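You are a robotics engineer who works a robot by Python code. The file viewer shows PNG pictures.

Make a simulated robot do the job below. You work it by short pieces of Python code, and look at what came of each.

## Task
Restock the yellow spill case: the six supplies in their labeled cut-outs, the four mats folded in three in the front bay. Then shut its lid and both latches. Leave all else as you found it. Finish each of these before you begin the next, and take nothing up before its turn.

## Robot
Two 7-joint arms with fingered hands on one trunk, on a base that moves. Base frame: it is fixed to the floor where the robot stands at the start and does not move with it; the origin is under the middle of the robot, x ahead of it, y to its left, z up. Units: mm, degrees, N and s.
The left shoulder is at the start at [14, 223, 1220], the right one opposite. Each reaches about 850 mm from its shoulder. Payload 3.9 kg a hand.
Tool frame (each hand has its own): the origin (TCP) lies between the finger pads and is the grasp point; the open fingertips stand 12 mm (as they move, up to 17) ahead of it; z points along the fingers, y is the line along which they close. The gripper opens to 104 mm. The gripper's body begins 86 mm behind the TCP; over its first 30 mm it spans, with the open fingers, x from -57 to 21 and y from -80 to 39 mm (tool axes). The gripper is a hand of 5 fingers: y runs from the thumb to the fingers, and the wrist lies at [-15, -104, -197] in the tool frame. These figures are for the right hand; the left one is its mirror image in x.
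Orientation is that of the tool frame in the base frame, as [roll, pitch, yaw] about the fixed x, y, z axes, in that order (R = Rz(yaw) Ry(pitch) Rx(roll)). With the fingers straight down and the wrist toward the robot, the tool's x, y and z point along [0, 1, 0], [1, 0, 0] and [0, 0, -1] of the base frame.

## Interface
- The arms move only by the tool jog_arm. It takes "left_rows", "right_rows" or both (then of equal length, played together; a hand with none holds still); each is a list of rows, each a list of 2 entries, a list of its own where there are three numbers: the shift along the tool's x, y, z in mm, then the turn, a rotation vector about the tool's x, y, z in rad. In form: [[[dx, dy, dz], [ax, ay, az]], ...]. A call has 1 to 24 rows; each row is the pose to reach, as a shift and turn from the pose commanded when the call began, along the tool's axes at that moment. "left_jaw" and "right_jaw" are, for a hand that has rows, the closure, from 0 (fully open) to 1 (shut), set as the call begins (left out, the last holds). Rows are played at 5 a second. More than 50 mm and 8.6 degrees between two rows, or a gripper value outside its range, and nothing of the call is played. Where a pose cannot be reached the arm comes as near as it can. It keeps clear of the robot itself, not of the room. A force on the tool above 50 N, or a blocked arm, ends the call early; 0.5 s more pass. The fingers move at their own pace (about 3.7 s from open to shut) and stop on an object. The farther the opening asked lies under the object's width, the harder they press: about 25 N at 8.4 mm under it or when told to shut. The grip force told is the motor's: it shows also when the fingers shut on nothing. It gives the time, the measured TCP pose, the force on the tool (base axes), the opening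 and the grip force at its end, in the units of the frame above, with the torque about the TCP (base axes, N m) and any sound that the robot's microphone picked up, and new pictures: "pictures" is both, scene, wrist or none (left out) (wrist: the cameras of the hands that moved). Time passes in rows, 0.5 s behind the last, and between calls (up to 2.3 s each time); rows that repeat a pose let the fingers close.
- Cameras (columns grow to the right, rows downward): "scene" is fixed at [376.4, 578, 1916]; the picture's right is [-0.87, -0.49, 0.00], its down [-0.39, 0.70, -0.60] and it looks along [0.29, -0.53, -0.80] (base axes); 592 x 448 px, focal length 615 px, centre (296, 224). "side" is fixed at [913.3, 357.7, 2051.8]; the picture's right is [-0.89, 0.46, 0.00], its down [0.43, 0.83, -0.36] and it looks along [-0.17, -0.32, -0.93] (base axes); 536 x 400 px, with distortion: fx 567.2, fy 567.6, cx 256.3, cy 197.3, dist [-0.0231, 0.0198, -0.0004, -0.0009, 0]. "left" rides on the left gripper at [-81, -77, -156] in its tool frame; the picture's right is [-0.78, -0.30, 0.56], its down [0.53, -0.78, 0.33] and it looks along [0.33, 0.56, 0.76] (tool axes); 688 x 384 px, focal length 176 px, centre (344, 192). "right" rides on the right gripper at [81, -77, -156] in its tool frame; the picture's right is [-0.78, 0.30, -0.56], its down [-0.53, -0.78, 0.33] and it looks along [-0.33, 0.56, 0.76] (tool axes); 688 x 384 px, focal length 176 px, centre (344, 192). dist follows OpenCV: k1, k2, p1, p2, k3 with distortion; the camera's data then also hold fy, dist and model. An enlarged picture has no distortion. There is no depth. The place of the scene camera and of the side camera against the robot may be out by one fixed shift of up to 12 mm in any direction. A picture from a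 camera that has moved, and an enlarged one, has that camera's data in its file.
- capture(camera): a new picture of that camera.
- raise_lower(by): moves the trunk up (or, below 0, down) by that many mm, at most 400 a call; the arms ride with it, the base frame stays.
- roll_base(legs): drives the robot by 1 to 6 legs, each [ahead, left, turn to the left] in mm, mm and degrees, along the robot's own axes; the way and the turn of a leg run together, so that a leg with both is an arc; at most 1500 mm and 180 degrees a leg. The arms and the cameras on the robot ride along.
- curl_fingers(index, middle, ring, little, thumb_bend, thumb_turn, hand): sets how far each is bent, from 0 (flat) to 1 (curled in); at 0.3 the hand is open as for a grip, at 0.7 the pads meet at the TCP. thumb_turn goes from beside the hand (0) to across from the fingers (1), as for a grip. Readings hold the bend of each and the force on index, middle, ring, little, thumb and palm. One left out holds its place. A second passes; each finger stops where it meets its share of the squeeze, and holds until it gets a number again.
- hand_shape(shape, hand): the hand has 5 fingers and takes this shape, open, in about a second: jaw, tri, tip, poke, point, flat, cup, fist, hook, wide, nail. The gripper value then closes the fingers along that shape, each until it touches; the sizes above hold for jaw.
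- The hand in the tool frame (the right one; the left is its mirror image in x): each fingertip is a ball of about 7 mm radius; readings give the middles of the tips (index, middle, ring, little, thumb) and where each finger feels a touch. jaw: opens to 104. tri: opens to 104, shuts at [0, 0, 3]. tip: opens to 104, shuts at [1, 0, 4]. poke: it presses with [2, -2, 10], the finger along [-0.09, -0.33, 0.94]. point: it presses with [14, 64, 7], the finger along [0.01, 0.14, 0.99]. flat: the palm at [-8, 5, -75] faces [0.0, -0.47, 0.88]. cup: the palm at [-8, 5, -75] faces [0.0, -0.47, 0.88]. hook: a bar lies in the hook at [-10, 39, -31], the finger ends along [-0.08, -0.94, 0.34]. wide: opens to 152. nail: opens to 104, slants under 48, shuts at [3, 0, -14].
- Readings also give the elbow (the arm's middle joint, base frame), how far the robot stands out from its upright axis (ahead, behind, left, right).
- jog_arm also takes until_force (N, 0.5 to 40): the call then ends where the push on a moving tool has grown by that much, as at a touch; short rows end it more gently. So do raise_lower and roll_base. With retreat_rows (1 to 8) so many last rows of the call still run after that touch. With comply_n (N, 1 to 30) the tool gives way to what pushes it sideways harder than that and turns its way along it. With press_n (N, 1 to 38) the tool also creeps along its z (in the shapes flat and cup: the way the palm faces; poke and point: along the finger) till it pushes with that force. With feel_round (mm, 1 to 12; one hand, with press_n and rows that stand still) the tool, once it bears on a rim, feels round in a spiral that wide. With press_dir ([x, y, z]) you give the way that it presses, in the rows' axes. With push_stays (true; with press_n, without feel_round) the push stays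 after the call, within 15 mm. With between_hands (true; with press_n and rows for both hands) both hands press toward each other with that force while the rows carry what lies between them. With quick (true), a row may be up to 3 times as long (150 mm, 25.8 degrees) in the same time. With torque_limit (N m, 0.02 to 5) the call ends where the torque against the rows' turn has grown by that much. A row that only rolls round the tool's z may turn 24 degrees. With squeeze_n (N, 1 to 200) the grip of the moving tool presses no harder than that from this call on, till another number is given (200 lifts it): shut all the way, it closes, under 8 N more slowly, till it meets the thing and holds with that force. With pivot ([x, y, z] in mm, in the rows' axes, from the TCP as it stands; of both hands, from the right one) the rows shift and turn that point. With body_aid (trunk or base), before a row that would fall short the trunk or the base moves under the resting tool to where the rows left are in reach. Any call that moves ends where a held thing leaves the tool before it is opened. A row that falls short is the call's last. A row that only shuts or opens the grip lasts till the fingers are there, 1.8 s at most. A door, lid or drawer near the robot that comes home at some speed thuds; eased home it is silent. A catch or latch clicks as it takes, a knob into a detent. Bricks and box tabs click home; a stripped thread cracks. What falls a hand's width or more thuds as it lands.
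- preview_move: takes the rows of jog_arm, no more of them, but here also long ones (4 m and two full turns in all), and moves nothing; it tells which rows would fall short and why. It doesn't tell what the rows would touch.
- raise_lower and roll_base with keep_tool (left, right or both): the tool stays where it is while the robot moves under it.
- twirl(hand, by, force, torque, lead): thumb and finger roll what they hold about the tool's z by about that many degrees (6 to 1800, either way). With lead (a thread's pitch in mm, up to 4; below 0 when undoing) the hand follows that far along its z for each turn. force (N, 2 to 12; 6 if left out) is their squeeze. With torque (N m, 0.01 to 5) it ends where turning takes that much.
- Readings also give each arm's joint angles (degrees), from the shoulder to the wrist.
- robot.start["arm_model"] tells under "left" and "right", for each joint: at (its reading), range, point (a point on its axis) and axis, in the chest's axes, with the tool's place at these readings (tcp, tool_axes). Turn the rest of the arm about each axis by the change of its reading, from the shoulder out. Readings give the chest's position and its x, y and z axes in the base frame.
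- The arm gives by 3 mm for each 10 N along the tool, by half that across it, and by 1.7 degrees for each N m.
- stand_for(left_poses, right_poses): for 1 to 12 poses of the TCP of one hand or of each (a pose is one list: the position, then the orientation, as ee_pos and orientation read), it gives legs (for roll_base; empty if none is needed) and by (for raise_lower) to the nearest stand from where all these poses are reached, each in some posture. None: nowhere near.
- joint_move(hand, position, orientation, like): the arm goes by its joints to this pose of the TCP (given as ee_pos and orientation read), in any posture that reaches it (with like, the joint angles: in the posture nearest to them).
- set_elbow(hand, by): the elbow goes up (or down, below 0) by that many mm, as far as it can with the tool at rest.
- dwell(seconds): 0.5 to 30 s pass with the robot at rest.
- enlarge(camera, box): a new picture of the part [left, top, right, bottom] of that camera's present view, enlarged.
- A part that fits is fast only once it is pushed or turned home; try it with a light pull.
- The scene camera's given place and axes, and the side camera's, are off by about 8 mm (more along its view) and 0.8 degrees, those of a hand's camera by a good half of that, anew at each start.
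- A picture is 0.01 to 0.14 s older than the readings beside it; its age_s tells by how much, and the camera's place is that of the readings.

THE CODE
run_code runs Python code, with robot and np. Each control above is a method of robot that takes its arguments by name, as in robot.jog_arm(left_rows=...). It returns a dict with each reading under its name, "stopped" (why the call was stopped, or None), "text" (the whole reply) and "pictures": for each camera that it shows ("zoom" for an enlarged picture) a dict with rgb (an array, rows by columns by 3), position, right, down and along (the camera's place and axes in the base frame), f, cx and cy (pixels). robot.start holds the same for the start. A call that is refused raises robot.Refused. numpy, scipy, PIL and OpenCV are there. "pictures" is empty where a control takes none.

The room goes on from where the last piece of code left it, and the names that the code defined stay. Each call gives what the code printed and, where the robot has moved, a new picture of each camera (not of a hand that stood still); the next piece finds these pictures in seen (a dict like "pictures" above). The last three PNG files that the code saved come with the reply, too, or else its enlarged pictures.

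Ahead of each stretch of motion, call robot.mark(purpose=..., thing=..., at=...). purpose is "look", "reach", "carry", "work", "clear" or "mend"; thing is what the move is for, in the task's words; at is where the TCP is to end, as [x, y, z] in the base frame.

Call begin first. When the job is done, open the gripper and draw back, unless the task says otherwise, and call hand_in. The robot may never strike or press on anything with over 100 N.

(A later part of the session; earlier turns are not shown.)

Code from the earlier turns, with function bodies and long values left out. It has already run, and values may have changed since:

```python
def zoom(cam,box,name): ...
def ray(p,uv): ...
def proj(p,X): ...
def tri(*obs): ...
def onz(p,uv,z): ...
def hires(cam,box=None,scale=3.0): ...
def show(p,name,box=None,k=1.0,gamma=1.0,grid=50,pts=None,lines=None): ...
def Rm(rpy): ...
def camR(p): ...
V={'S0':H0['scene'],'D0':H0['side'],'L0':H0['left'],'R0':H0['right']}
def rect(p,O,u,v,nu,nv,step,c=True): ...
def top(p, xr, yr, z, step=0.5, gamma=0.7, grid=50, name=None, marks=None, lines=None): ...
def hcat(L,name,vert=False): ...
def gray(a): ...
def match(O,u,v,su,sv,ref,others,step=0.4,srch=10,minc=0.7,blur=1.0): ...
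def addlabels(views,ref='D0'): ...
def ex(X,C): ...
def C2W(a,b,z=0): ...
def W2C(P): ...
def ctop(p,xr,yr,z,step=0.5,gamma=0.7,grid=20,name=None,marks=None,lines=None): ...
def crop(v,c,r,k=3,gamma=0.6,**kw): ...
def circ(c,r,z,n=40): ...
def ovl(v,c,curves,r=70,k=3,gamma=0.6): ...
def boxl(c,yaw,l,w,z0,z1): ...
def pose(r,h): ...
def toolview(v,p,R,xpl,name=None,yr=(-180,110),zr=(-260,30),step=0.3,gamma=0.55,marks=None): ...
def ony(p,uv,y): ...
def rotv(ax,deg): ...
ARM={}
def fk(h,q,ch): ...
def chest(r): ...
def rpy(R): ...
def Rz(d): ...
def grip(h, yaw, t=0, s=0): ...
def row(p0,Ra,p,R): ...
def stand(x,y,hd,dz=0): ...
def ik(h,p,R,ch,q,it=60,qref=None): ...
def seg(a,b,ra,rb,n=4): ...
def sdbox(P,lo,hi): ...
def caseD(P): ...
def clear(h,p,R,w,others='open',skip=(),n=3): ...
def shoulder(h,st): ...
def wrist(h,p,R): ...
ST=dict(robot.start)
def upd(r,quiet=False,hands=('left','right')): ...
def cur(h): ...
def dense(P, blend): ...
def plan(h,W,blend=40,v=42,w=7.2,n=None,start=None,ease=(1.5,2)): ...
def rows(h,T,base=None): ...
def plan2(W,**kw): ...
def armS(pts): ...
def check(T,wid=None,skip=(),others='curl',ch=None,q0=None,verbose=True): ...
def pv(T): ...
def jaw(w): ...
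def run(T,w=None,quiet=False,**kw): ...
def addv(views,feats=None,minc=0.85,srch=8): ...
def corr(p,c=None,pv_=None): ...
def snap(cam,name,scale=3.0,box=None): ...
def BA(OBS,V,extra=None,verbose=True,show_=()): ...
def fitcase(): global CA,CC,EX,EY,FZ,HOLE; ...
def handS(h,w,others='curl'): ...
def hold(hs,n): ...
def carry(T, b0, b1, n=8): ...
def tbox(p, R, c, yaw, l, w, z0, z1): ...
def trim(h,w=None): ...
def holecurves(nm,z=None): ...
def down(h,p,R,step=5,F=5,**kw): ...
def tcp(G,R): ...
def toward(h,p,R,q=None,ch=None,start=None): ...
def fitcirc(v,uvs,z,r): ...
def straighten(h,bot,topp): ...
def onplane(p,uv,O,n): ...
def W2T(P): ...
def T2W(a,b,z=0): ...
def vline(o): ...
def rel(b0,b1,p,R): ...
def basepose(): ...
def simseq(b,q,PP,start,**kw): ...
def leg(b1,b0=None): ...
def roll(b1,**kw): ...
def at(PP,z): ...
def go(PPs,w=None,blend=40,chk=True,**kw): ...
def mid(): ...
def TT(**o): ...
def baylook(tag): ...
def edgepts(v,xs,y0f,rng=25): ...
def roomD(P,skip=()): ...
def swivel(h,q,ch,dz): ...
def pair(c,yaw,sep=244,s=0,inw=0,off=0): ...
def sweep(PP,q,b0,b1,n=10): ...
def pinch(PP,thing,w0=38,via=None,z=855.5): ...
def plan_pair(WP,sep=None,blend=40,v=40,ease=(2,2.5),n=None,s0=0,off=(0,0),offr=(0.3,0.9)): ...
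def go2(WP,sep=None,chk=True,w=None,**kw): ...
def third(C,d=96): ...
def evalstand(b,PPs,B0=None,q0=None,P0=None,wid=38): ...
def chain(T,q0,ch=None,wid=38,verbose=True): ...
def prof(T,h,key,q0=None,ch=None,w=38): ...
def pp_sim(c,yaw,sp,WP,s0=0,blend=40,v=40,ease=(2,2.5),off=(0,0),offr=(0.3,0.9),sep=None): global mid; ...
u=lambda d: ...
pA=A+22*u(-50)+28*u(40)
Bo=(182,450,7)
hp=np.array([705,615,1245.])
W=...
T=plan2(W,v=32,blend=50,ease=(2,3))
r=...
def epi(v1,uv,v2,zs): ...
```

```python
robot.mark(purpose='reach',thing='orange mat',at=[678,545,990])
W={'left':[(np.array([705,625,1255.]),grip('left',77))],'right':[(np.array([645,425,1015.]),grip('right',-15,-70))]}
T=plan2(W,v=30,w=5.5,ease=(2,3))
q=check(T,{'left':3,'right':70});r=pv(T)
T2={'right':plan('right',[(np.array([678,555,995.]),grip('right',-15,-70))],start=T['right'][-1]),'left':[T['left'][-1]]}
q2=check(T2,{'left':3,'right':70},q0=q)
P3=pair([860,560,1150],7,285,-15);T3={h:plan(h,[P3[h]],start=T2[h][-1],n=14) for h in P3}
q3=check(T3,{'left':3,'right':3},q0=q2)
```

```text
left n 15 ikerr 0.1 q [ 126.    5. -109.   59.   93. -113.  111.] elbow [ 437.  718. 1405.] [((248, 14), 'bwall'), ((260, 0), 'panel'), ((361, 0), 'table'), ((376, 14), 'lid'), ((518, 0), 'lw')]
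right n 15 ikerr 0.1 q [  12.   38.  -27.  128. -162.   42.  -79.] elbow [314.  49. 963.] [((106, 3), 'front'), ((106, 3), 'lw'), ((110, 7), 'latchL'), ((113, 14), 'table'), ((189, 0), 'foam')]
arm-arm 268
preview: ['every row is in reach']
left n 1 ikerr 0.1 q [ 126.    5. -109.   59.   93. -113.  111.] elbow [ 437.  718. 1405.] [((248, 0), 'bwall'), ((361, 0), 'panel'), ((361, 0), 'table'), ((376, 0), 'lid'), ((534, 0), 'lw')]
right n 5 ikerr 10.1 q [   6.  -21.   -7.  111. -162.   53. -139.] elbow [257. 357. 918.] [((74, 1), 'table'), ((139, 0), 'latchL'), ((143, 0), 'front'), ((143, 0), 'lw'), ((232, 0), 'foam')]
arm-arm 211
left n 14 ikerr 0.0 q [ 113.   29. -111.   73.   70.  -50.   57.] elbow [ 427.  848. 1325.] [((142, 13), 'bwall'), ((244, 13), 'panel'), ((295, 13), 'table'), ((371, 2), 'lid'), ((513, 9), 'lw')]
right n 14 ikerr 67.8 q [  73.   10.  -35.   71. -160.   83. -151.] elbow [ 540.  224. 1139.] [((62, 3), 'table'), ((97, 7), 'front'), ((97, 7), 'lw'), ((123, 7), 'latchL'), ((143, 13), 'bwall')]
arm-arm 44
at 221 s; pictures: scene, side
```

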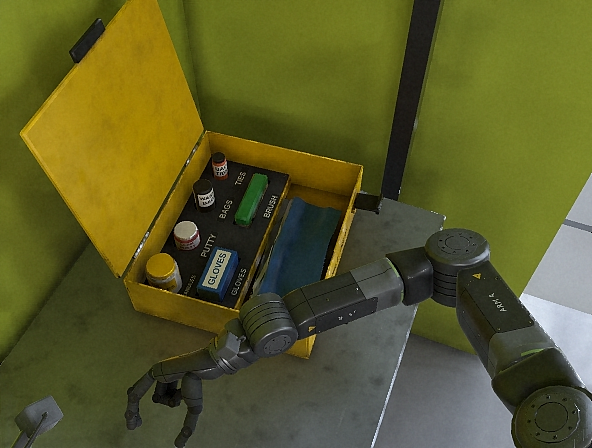

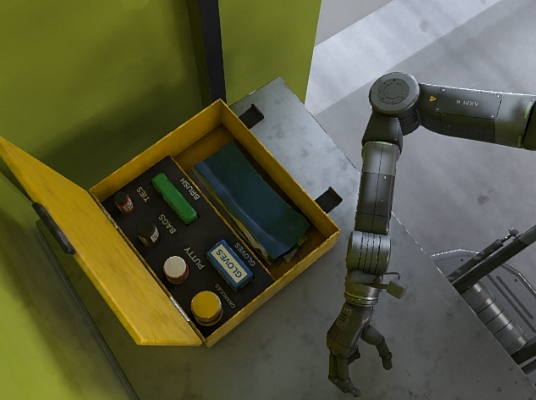

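```python
def trial(L,ly,ls,lt,ry,rt,verbose=False):
    L=np.array(L,float);Q=L+Rz(ly-12)@np.array([-94,-8,0])+[0,0,-280]
    Rr=grip('right',ry,rt);G=Q+Rr[:,2]*18+[0,0,25];P=G-Rr[:,2]*np.array([110,110,40])
    W={'left':[(L,grip('left',ly,lt,ls))],'right':[(P,Rr)]};T=plan2(W,v=30,w=5.5,ease=(2,3))
    T2={'right':plan('right',[(G,Rr)],start=T['right'][-1]),'left':[T['left'][-1]]}
    P3=pair([850,545,1150],7,285,-15);T3={h:plan(h,[P3[h]],start=T2[h][-1],n=14) for h in P3}
    out=[]
    for h in('left','right'):
        q=np.array(ST[h+'_joint angles'],float);em=0;mg=1e9;ch=chest(ST)
        for k,TT_ in enumerate((T,T2,T3)):
            for p,R in TT_[h]:
                q,e,pts=ik(h,p,R,ch,q,it=25);em=max(em,e);rng=ARM[h]['rng'];mg=min(mg,np.minimum(q-rng[:,0],rng[:,1]-q).min())
            if k==1:qg=q.round().tolist();el=pts[3].round().tolist()
        out.append((round(em,1),round(mg),qg,el))
    return out
for L in [(770,560,1245),(760,520,1245),(800,560,1245)]:
  for ly,ls,lt in [(80,0,0),(80,-12,-12)]:
    for ry,rt in [(0,-60),(10,-60),(0,-45)]:
        print(L,ly,ls,lt,ry,rt,*trial(L,ly,ls,lt,ry,rt),sep=' ')
```

```text
(770, 560, 1245) 80 0 0 0 -60 (np.float64(41.5), 2, [114.0, -21.0, -100.0, 4.0, 72.0, -112.0, 88.0], [459.0, 573.0, 1335.0]) (np.float64(0.2), 31, [48.0, 38.0, -57.0, 97.0, -132.0, 30.0, -98.0], [449.0, 71.0, 1045.0])
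(770, 560, 1245) 80 0 0 10 -60 (np.float64(41.5), 2, [114.0, -21.0, -100.0, 4.0, 72.0, -112.0, 88.0], [459.0, 573.0, 1335.0]) (np.float64(0.2), 22, [56.0, 40.0, -66.0, 90.0, -100.0, 25.0, -127.0], [466.0, 66.0, 1075.0])
(770, 560, 1245) 80 0 0 0 -45 (np.float64(41.5), 2, [114.0, -21.0, -100.0, 4.0, 72.0, -112.0, 88.0], [459.0, 573.0, 1335.0]) (np.float64(0.2), 28, [56.0, 37.0, -63.0, 99.0, -136.0, 45.0, -97.0], [474.0, 80.0, 1073.0])
(770, 560, 1245) 80 -12 -12 0 -60 (np.float64(0.2), 2, [116.0, -14.0, -103.0, 36.0, 69.0, -113.0, 113.0], [464.0, 614.0, 1351.0]) (np.float64(0.2), 31, [48.0, 38.0, -57.0, 97.0, -132.0, 30.0, -98.0], [449.0, 71.0, 1045.0])
(770, 560, 1245) 80 -12 -12 10 -60 (np.float64(0.2), 2, [116.0, -14.0, -103.0, 36.0, 69.0, -113.0, 113.0], [464.0, 614.0, 1351.0]) (np.float64(0.1), 22, [56.0, 40.0, -66.0, 90.0, -100.0, 25.0, -127.0], [466.0, 66.0, 1075.0])
(770, 560, 1245) 80 -12 -12 0 -45 (np.float64(0.2), 2, [116.0, -14.0, -103.0, 36.0, 69.0, -113.0, 113.0], [464.0, 614.0, 1351.0]) (np.float64(0.2), 28, [56.0, 37.0, -63.0, 99.0, -136.0, 45.0, -97.0], [474.0, 80.0, 1073.0])
(760, 520, 1245) 80 0 0 0 -60 (np.float64(23.2), 2, [118.0, -21.0, -113.0, 19.0, 91.0, -112.0, 100.0], [453.0, 574.0, 1350.0]) (np.float64(0.1), 31, [47.0, 45.0, -58.0, 100.0, -127.0, 27.0, -100.0], [431.0, 36.0, 1059.0])
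(760, 520, 1245) 80 0 0 10 -60 (np.float64(23.2), 2, [118.0, -21.0, -113.0, 19.0, 91.0, -112.0, 100.0], [453.0, 574.0, 1350.0]) (np.float64(0.1), 16, [54.0, 46.0, -64.0, 93.0, -92.0, 24.0, -134.0], [446.0, 35.0, 1081.0])
(760, 520, 1245) 80 0 0 0 -45 (np.float64(23.2), 2, [118.0, -21.0, -113.0, 19.0, 91.0, -112.0, 100.0], [453.0, 574.0, 1350.0]) (np.float64(0.1), 31, [55.0, 44.0, -62.0, 103.0, -133.0, 43.0, -99.0], [454.0, 46.0, 1081.0])
(760, 520, 1245) 80 -12 -12 0 -60 (np.float64(0.2), 2, [117.0, -21.0, -106.0, 28.0, 73.0, -113.0, 112.0], [454.0, 573.0, 1346.0]) (np.float64(0.1), 31, [47.0, 45.0, -58.0, 100.0, -127.0, 27.0, -100.0], [431.0, 36.0, 1059.0])
(760, 520, 1245) 80 -12 -12 10 -60 (np.float64(0.2), 2, [117.0, -21.0, -106.0, 28.0, 73.0, -113.0, 112.0], [454.0, 573.0, 1346.0]) (np.float64(0.1), 16, [54.0, 46.0, -64.0, 93.0, -92.0, 24.0, -134.0], [446.0, 35.0, 1081.0])
(760, 520, 1245) 80 -12 -12 0 -45 (np.float64(0.2), 2, [117.0, -21.0, -106.0, 28.0, 73.0, -113.0, 112.0], [454.0, 573.0, 1346.0]) (np.float64(0.1), 31, [55.0, 44.0, -62.0, 103.0, -133.0, 43.0, -99.0], [454.0, 46.0, 1081.0])
(800, 560, 1245) 80 0 0 0 -60 (np.float64(53.4), 2, [113.0, -21.0, -97.0, 4.0, 68.0, -110.0, 88.0], [460.0, 573.0, 1333.0]) (np.float64(0.1), 32, [53.0, 36.0, -61.0, 89.0, -125.0, 27.0, -104.0], [465.0, 82.0, 1057.0])
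(800, 560, 1245) 80 0 0 10 -60 (np.float64(53.4), 2, [113.0, -21.0, -97.0, 4.0, 68.0, -110.0, 88.0], [460.0, 573.0, 1333.0]) (np.float64(0.1), 17, [57.0, 36.0, -64.0, 82.0, -91.0, 27.0, -138.0], [477.0, 84.0, 1074.0])
(800, 560, 1245) 80 0 0 0 -45 (np.float64(53.4), 2, [113.0, -21.0, -97.0, 4.0, 68.0, -110.0, 88.0], [460.0, 573.0, 1333.0]) (np.float64(0.1), 31, [59.0, 34.0, -64.0, 91.0, -131.0, 43.0, -102.0], [485.0, 92.0, 1080.0])
(800, 560, 1245) 80 -12 -12 0 -60 (np.float64(8.4), 2, [111.0, -21.0, -90.0, 17.0, 50.0, -109.0, 102.0], [464.0, 573.0, 1322.0]) (np.float64(0.1), 32, [53.0, 36.0, -61.0, 89.0, -125.0, 27.0, -104.0], [465.0, 82.0, 1057.0])
(800, 560, 1245) 80 -12 -12 10 -60 (np.float64(8.4), 2, [111.0, -21.0, -90.0, 17.0, 50.0, -109.0, 102.0], [464.0, 573.0, 1322.0]) (np.float64(0.1), 17, [57.0, 36.0, -64.0, 82.0, -91.0, 27.0, -138.0], [477.0, 84.0, 1074.0])
(800, 560, 1245) 80 -12 -12 0 -45 (np.float64(8.4), 2, [111.0, -21.0, -90.0, 17.0, 50.0, -109.0, 102.0], [464.0, 573.0, 1322.0]) (np.float64(0.1), 31, [59.0, 34.0, -64.0, 91.0, -131.0, 43.0, -102.0], [485.0, 92.0, 1080.0])
at 221 s; pictures: none, as the robot has not moved
```

```python
for L in [(750,580,1215),(740,560,1215),(760,600,1215)]:
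  for ly,ls,lt in [(70,0,0),(70,0,-15),(75,12,-15)]:
    for ry,rt in [(-6,-50)]:
        print(L,ly,ls,lt,ry,rt,*trial(L,ly,ls,lt,ry,rt),sep=' ')
```

```text
(750, 580, 1215) 70 0 0 -6 -50 (np.float64(0.1), 2, [114.0, -3.0, -95.0, 46.0, 74.0, -113.0, 102.0], [472.0, 675.0, 1346.0]) (np.float64(0.1), 8, [44.0, 32.0, -58.0, 105.0, -156.0, 48.0, -83.0], [444.0, 98.0, 1018.0])
(750, 580, 1215) 70 0 -15 -6 -50 (np.float64(0.2), 5, [110.0, 8.0, -87.0, 68.0, 66.0, -110.0, 119.0], [471.0, 737.0, 1332.0]) (np.float64(0.1), 8, [44.0, 32.0, -58.0, 105.0, -156.0, 48.0, -83.0], [444.0, 98.0, 1018.0])
(750, 580, 1215) 75 12 -15 -6 -50 (np.float64(0.1), 7, [110.0, 10.0, -83.0, 65.0, 73.0, -108.0, 120.0], [470.0, 751.0, 1327.0]) (np.float64(0.1), 9, [45.0, 32.0, -58.0, 103.0, -155.0, 47.0, -84.0], [446.0, 97.0, 1021.0])
(740, 560, 1215) 70 0 0 -6 -50 (np.float64(0.1), 2, [115.0, -4.0, -97.0, 47.0, 78.0, -113.0, 105.0], [469.0, 665.0, 1353.0]) (np.float64(0.1), 9, [42.0, 36.0, -57.0, 108.0, -155.0, 48.0, -83.0], [433.0, 78.0, 1020.0])
(740, 560, 1215) 70 0 -15 -6 -50 (np.float64(0.2), 3, [111.0, 6.0, -87.0, 69.0, 67.0, -112.0, 121.0], [472.0, 726.0, 1334.0]) (np.float64(0.1), 9, [42.0, 36.0, -57.0, 108.0, -155.0, 48.0, -83.0], [433.0, 78.0, 1020.0])
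(740, 560, 1215) 75 12 -15 -6 -50 (np.float64(0.1), 6, [110.0, 9.0, -83.0, 66.0, 73.0, -109.0, 123.0], [471.0, 741.0, 1329.0]) (np.float64(0.1), 10, [43.0, 36.0, -57.0, 107.0, -154.0, 47.0, -84.0], [435.0, 77.0, 1023.0])
(760, 600, 1215) 70 0 0 -6 -50 (np.float64(0.1), 2, [112.0, -1.0, -92.0, 44.0, 69.0, -113.0, 98.0], [475.0, 683.0, 1337.0]) (np.float64(0.1), 8, [46.0, 28.0, -59.0, 101.0, -156.0, 48.0, -83.0], [454.0, 118.0, 1017.0])
(760, 600, 1215) 70 0 -15 -6 -50 (np.float64(0.1), 6, [110.0, 10.0, -87.0, 67.0, 65.0, -109.0, 116.0], [470.0, 747.0, 1330.0]) (np.float64(0.1), 8, [46.0, 28.0, -59.0, 101.0, -156.0, 48.0, -83.0], [454.0, 118.0, 1017.0])
(760, 600, 1215) 75 12 -15 -6 -50 (np.float64(0.1), 8, [109.0, 12.0, -83.0, 63.0, 72.0, -107.0, 117.0], [468.0, 759.0, 1326.0]) (np.float64(0.1), 9, [46.0, 29.0, -59.0, 99.0, -155.0, 47.0, -84.0], [456.0, 117.0, 1020.0])
at 221 s; pictures: none, as the robot has not moved
```

```python
L=np.array([762,572,1220.]);Q=L+Rz(64)@np.array([-94,-8,0])+[0,0,-280];Rr=grip('right',0,-52);print(Q)
robot.mark(purpose='reach',thing='orange mat',at=(Q+[0,15,20]).tolist())
W={'left':[(L,grip('left',76,-12,8))],'right':[(Q+np.array([-8,-100,55]),Rr)]}
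T=plan2(W,v=30,w=5.5,ease=(2,3.5))
q=check(T,{'left':3,'right':70});r=pv(T)
if 'every row' in r['text']:
    r=run(T,{'right':70})
    snap('left','Lo3');snap('right','Ro3');snap('side','Do3',3.0,[236,200,536,400]);snap('scene','So3',3.0,[0,248,300,448])
    hcat([show(V['Lo3'],None,[700,300,1700,1100],0.85,gamma=0.65),show(V['Ro3'],None,[0,0,1200,900],0.85,gamma=0.65)],'a')
    hcat([show(V['So3'],None,gamma=0.7),show(V['Do3'],None,gamma=0.7)],'b')
```

```text
[728. 484. 940.]
left n 15 ikerr 0.1 q [ 111.    3.  -85.   54.   71. -110.  116.] elbow [ 474.  710. 1334.] [((227, 14), 'bwall'), ((260, 0), 'panel'), ((343, 14), 'lid'), ((361, 14), 'table'), ((462, 14), 'lw')]
right n 15 ikerr 0.1 q [  51.   55.  -59.  106. -120.   33. -105.] elbow [ 413.   -6. 1098.] [((108, 0), 'front'), ((108, 0), 'lw'), ((118, 14), 'latchL'), ((136, 14), 'table'), ((175, 14), 'foam')]
arm-arm 250
preview: ['every row is in reach']
t 224.6 stopped: None
  left [761.8, 572.3, 1219.7] [-172.1, 12.1, 165.9] F [-0.5, 0.0, -1.1] w 0.0 g 25.1 ff [0.0, 0.0, 0.1, 0.0, 0.0, 0.0] q [112.8, 3.7, -89.3, 55.1, 74.8, -108.2, 116.5] el [470.0, 714.0, 1344.0]
  right [719.6, 383.6, 995.4] [179.7, -52.0, 90.5] F [-0.7, 3.9, -0.9] w 66.6 g 0.0 ff [0.0, 0.1, 0.0, 0.0, 0.0, 0.1] q [50.5, 55.4, -58.8, 107.0, -120.7, 32.6, -105.2] el [412.0, -6.0, 1099.0]
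   * left joints allow a turn about the tool's z of : [180.0, -20.0]
   * right joints allow a turn about the tool's z of : [330.0, -10.0]
at 225 s; pictures: scene, right, left, side, a.png, b.png
```

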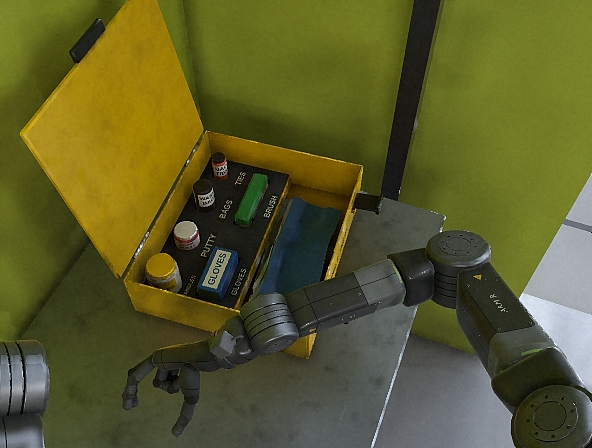

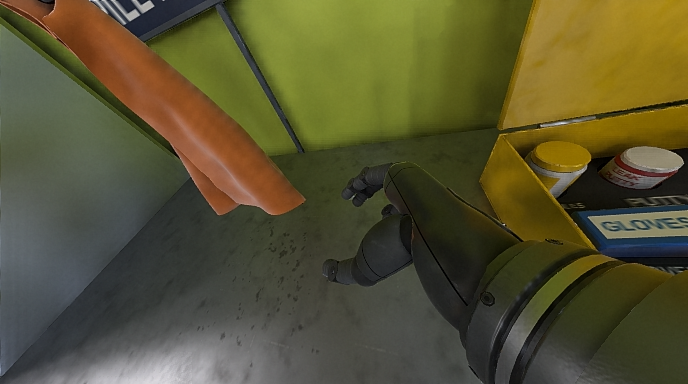

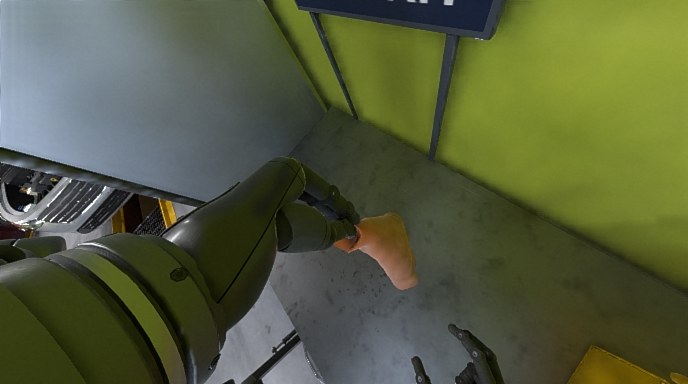

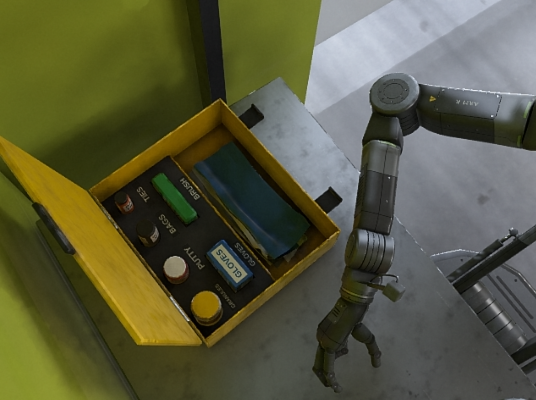

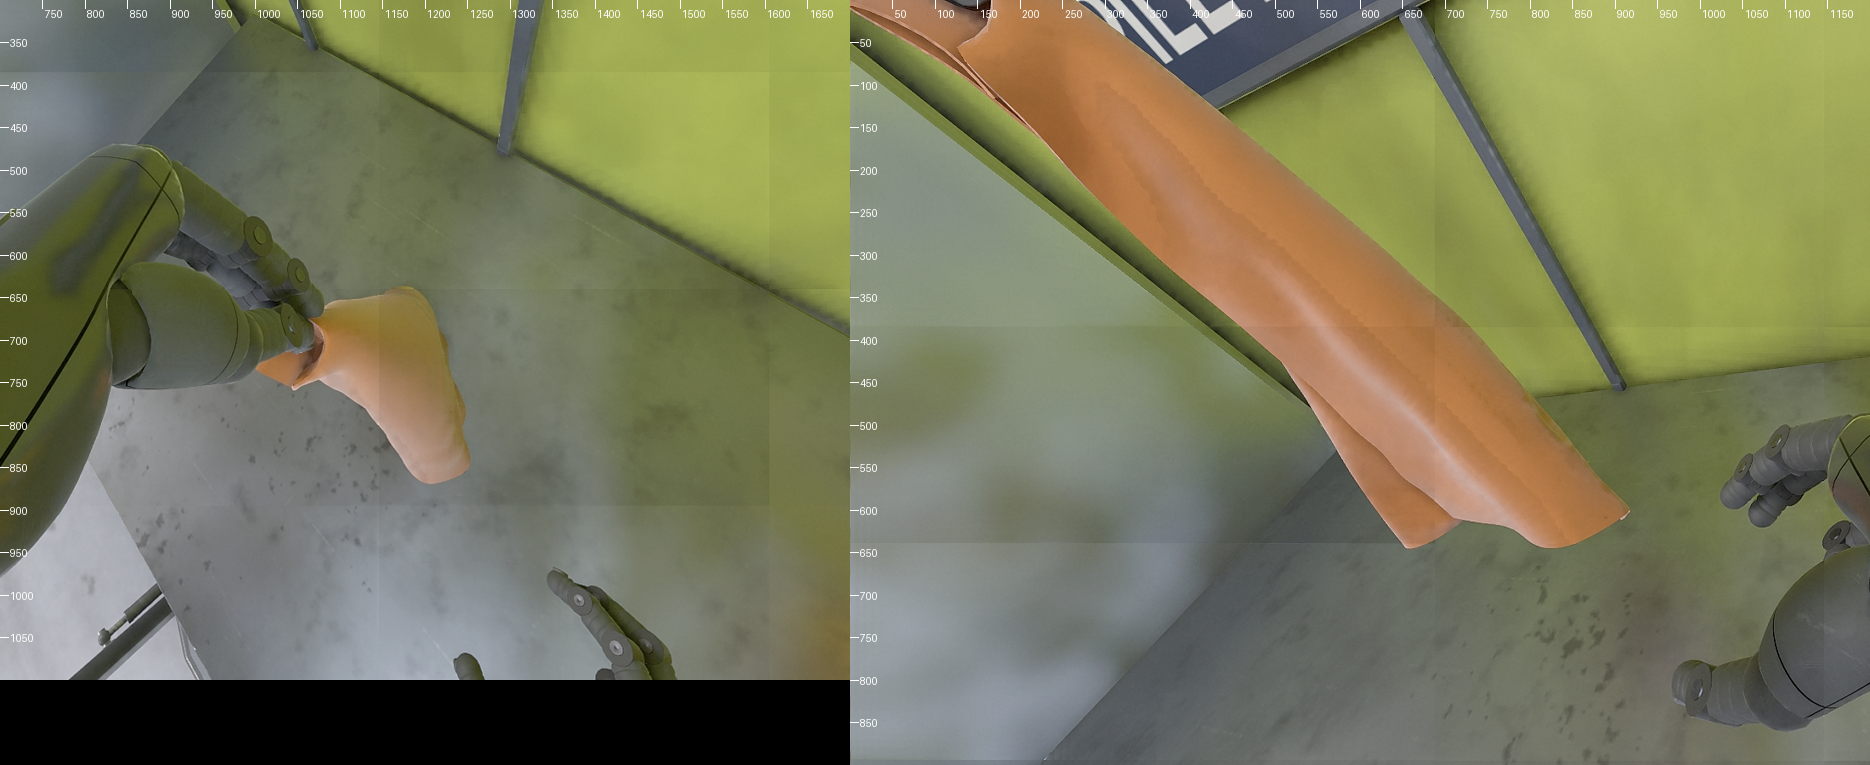

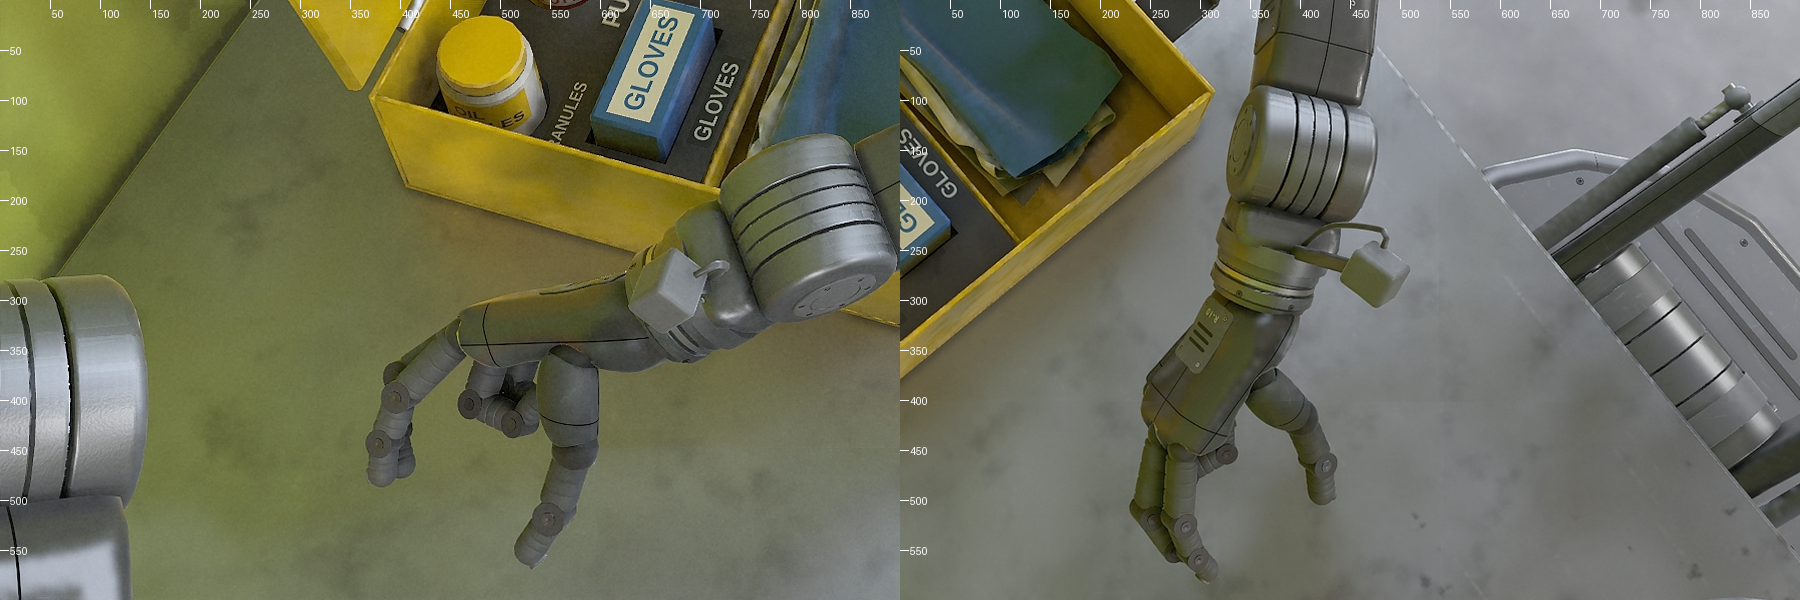

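```python
z1=robot.enlarge(camera='right',box=[170,120,320,230])['pictures']['zoom'];z2=robot.enlarge(camera='left',box=[325,200,435,300])['pictures']['zoom']
hcat([show(V['Lo3'],None,[980,610,1280,890],2.8,gamma=0.9),show(V['Ro3'],None,[500,380,950,680],2.2,gamma=0.9)],'a')
Lp=cur('left')[0]
def epi(v1,uv,v2,zs):
    for z in zs:
        P=onz(corr(V[v1]),uv,z);c=corr(V[v2]);d=P-c['position']
        print('   ',z,np.round(P[:2]).tolist(),np.round([c['cx']+c['f']*(d@c['right'])/(d@c['along']),c['cy']+c['f']*(d@c['down'])/(d@c['along'])]).tolist(),round(np.linalg.norm(P-Lp)))
for uv in [(830,644),(710,608),(655,642),(915,600)]:
    print(uv);epi('Ro3',uv,'Lo3',[860,880,900,920,930,940,950,960,980])
```

```text
(830, 644)
    860 [788.0, 620.0] [1152.0, 679.0] 364
    880 [778.0, 599.0] [1156.0, 699.0] 341
    900 [769.0, 579.0] [1161.0, 722.0] 320
    920 [759.0, 558.0] [1166.0, 747.0] 300
    930 [754.0, 548.0] [1169.0, 761.0] 291
    940 [749.0, 537.0] [1172.0, 776.0] 282
    950 [745.0, 527.0] [1175.0, 792.0] 274
    960 [740.0, 517.0] [1178.0, 808.0] 266
    980 [730.0, 496.0] [1186.0, 846.0] 254
(710, 608)
    860 [806.0, 778.0] [1070.0, 562.0] 417
    880 [795.0, 747.0] [1074.0, 582.0] 383
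    900 [784.0, 716.0] [1080.0, 603.0] 351
    920 [773.0, 684.0] [1086.0, 628.0] 320
    930 [768.0, 669.0] [1089.0, 641.0] 305
    940 [763.0, 653.0] [1093.0, 656.0] 291
    950 [757.0, 638.0] [1096.0, 671.0] 278
    960 [752.0, 622.0] [1100.0, 688.0] 265
    980 [741.0, 591.0] [1109.0, 724.0] 241
(655, 642)
    860 [764.0, 813.0] [1024.0, 566.0] 433
    880 [756.0, 780.0] [1030.0, 585.0] 398
    900 [748.0, 746.0] [1035.0, 606.0] 364
    920 [740.0, 713.0] [1042.0, 630.0] 332
    930 [736.0, 696.0] [1046.0, 643.0] 316
    940 [732.0, 679.0] [1050.0, 657.0] 301
    950 [728.0, 662.0] [1054.0, 672.0] 286
    960 [724.0, 645.0] [1058.0, 688.0] 272
    980 [716.0, 612.0] [1068.0, 724.0] 247
(915, 600)
    860 [837.0, 563.0] [1233.0, 691.0] 368
    880 [824.0, 546.0] [1236.0, 712.0] 346
    900 [811.0, 529.0] [1240.0, 736.0] 326
    920 [799.0, 513.0] [1243.0, 762.0] 308
    930 [792.0, 504.0] [1245.0, 777.0] 299
    940 [786.0, 496.0] [1247.0, 792.0] 291
    950 [779.0, 487.0] [1250.0, 808.0] 283
    960 [773.0, 479.0] [1252.0, 826.0] 276
    980 [760.0, 462.0] [1257.0, 864.0] 264
at 225 s; pictures: a.png
```

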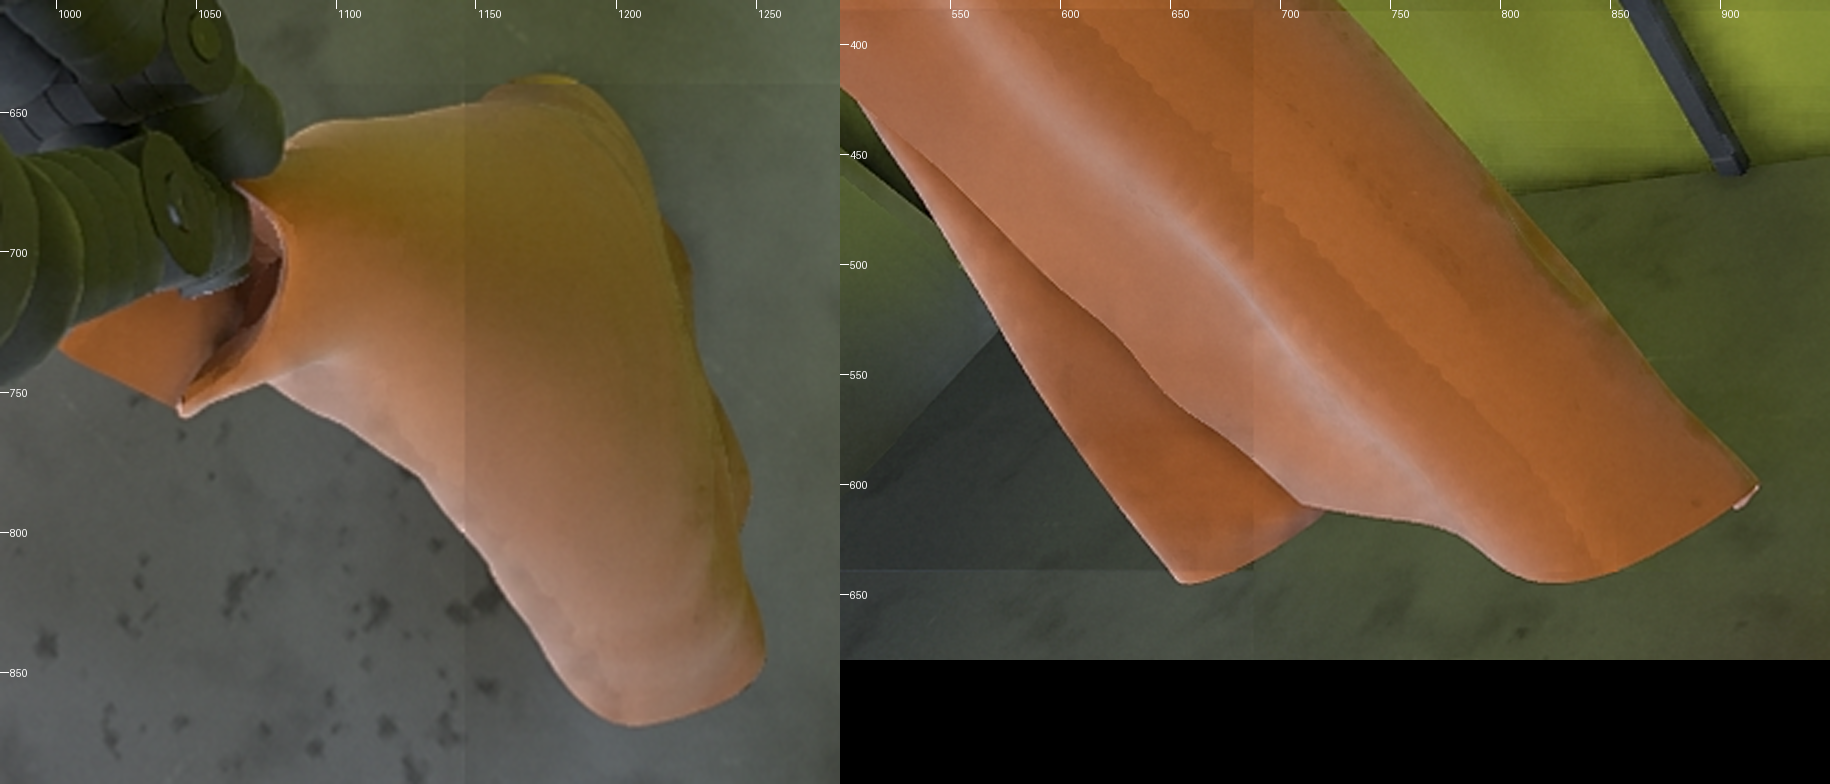

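```python
G=np.array([752,491,1001.]);Rr=grip('right',-5,-56)
robot.mark(purpose='reach',thing='orange mat',at=G.tolist())
T={'right':plan('right',[(G+[-7,-50,8],Rr),(G,Rr)],v=22,blend=20,ease=(1.5,3))}
check(T,{'right':78});r=pv(T)
r=run(T,{'right':78})
snap('left','Lo4');snap('right','Ro4')
hcat([show(V['Lo4'],None,[950,580,1400,1030],1.9,gamma=0.75),show(V['Ro4'],None,[600,350,1300,900],1.5,gamma=0.75)],'a')
```

```text
right n 8 ikerr 0.2 q [  51.   35.  -56.   99. -142.   41.  -88.] elbow [ 461.   84. 1049.] [((82, 7), 'latchL'), ((89, 7), 'front'), ((89, 7), 'lw'), ((138, 0), 'table'), ((180, 0), 'foam')]
arm-arm 154
preview: ['every row is in reach']
t 226.8 stopped: None
  right [752.8, 491.1, 1000.6] [-179.6, -55.7, 84.7] F [-0.9, 3.9, -0.4] w 76.7 g 0.0 ff [0.1, 0.1, 0.0, 0.0, 0.1, 0.1] q [50.7, 35.2, -56.2, 99.6, -141.9, 41.5, -88.8] el [461.0, 85.0, 1050.0]
   * right joints allow a turn about the tool's z of : [170.0, -150.0]
at 227 s; pictures: scene, right, side, a.png
```

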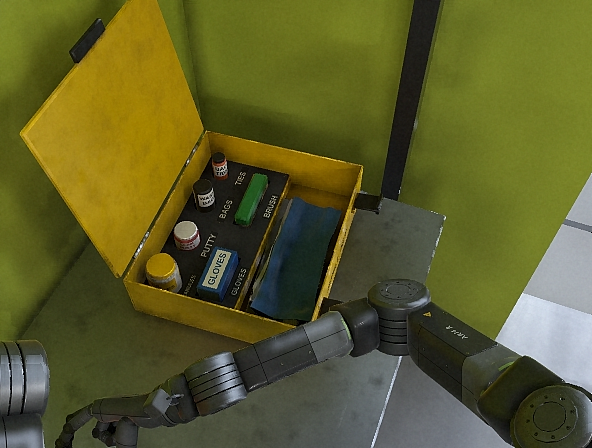

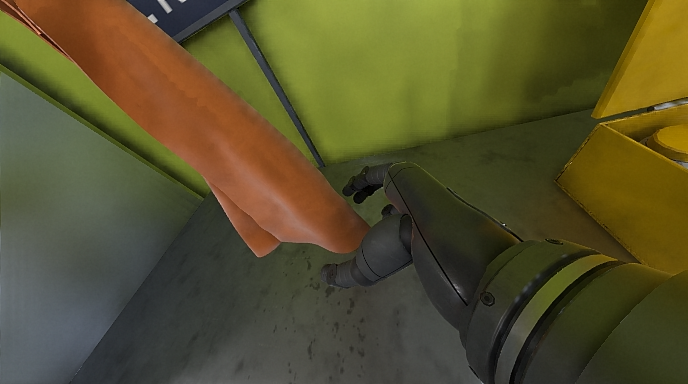

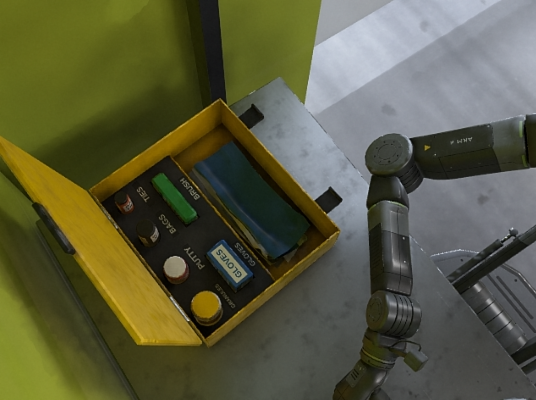

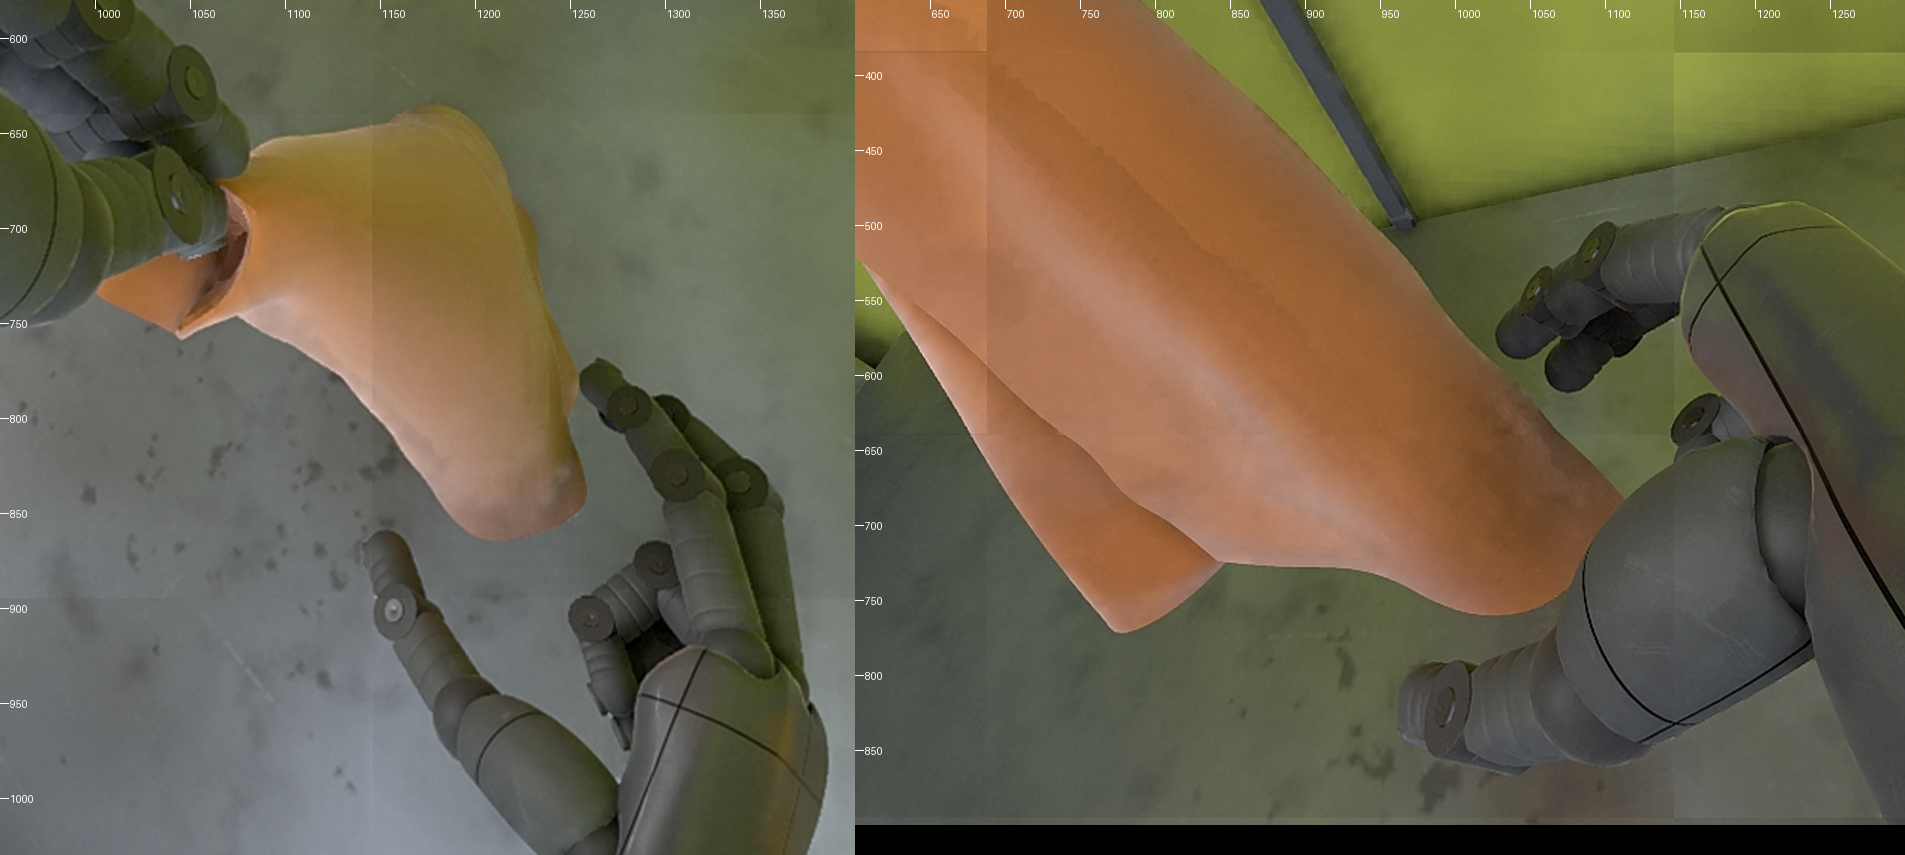

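```python
print('B',TT(Ro3=(710,608),Ro4=(842,724)));print('D',TT(Ro3=(655,642),Ro4=(775,771)))
print('Q',TT(Ro3=(830,644),Ro4=(1030,759)),'kink',TT(Ro3=(775,620),Ro4=(935,730)))
for uv in [(1030,759),(1075,742),(935,730)]:
    print(uv);epi('Ro4',uv,'Lo4',[950,960,970,980,990])
def prj(v,P):
    c=corr(V[v]);d=np.array(P,float)-c['position'];return np.round([c['cx']+c['f']*(d@c['right'])/(d@c['along']),c['cy']+c['f']*(d@c['down'])/(d@c['along'])])
print(prj('Ro4',cur('right')[0]),prj('Lo4',cur('right')[0]))
```

```text
B ([737.3, 580.6, 986.5], [60.3, 610.2, 986.5], [0.1, 0.1])
D ([716.1, 612.3, 979.7], [46.2, 645.7, 979.7], [0.3, 0.3])
Q ([729.9, 492.5, 983.4], [34.5, 525.7, 983.4], [1.3, 1.3]) kink ([739.1, 537.4, 981.4], [52.9, 567.6, 981.4], [0.8, 0.8])
(1030, 759)
    950 [743.0, 507.0] [1192.0, 816.0] 278
    960 [739.0, 503.0] [1191.0, 826.0] 270
    970 [736.0, 498.0] [1191.0, 836.0] 262
    980 [732.0, 494.0] [1191.0, 847.0] 254
    990 [729.0, 489.0] [1190.0, 858.0] 246
(1075, 742)
    950 [752.0, 488.0] [1220.0, 831.0] 283
    960 [748.0, 485.0] [1219.0, 841.0] 274
    970 [744.0, 481.0] [1218.0, 851.0] 266
    980 [740.0, 478.0] [1217.0, 861.0] 259
    990 [736.0, 474.0] [1216.0, 872.0] 251
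(935, 730)
    950 [752.0, 559.0] [1154.0, 751.0] 270
    960 [748.0, 552.0] [1154.0, 761.0] 261
    970 [744.0, 545.0] [1155.0, 772.0] 252
    980 [740.0, 538.0] [1155.0, 783.0] 243
    990 [737.0, 531.0] [1156.0, 796.0] 235
[1030.  683.] [1215.  834.]
at 227 s; pictures: none, as the robot has not moved
```

```python
p,R=cur('right');G=np.array([750,502,1003.])
robot.mark(purpose='work',thing='orange mat',at=G.tolist())
T={'right':[(p+(G-p)*k,R) for k in (0.4,0.8,1)]+[(G,R)]*11}
r=run(T,{'right':0})
print(ST['right_fingertips'])
snap('left','Lo5');snap('right','Ro5')
hcat([show(V['Lo5'],None,[950,580,1400,1030],1.9,gamma=0.75),show(V['Ro5'],None,[600,350,1300,900],1.5,gamma=0.75)],'a')
```

```text
t 230.0 stopped: None
  right [749.9, 501.8, 1003.2] [-179.6, -55.7, 84.7] F [-1.0, 3.7, -0.4] w 0.0 g 9.0 ff [0.1, 0.1, 0.0, 0.1, 0.0, 0.0] q [50.8, 33.7, -56.1, 99.8, -143.5, 42.8, -87.6] el [464.0, 93.0, 1048.0]
   * right joints allow a turn about the tool's z of : [170.0, -160.0]
[[8.9, 0.1, 3.9], [-7.4, 1.8, 4.7], [-24.6, -7.4, -54.9], [-35.5, -9.1, -61.6], [-0.2, -11.2, 4.0]]
at 233 s; pictures: scene, right, side, a.png
```

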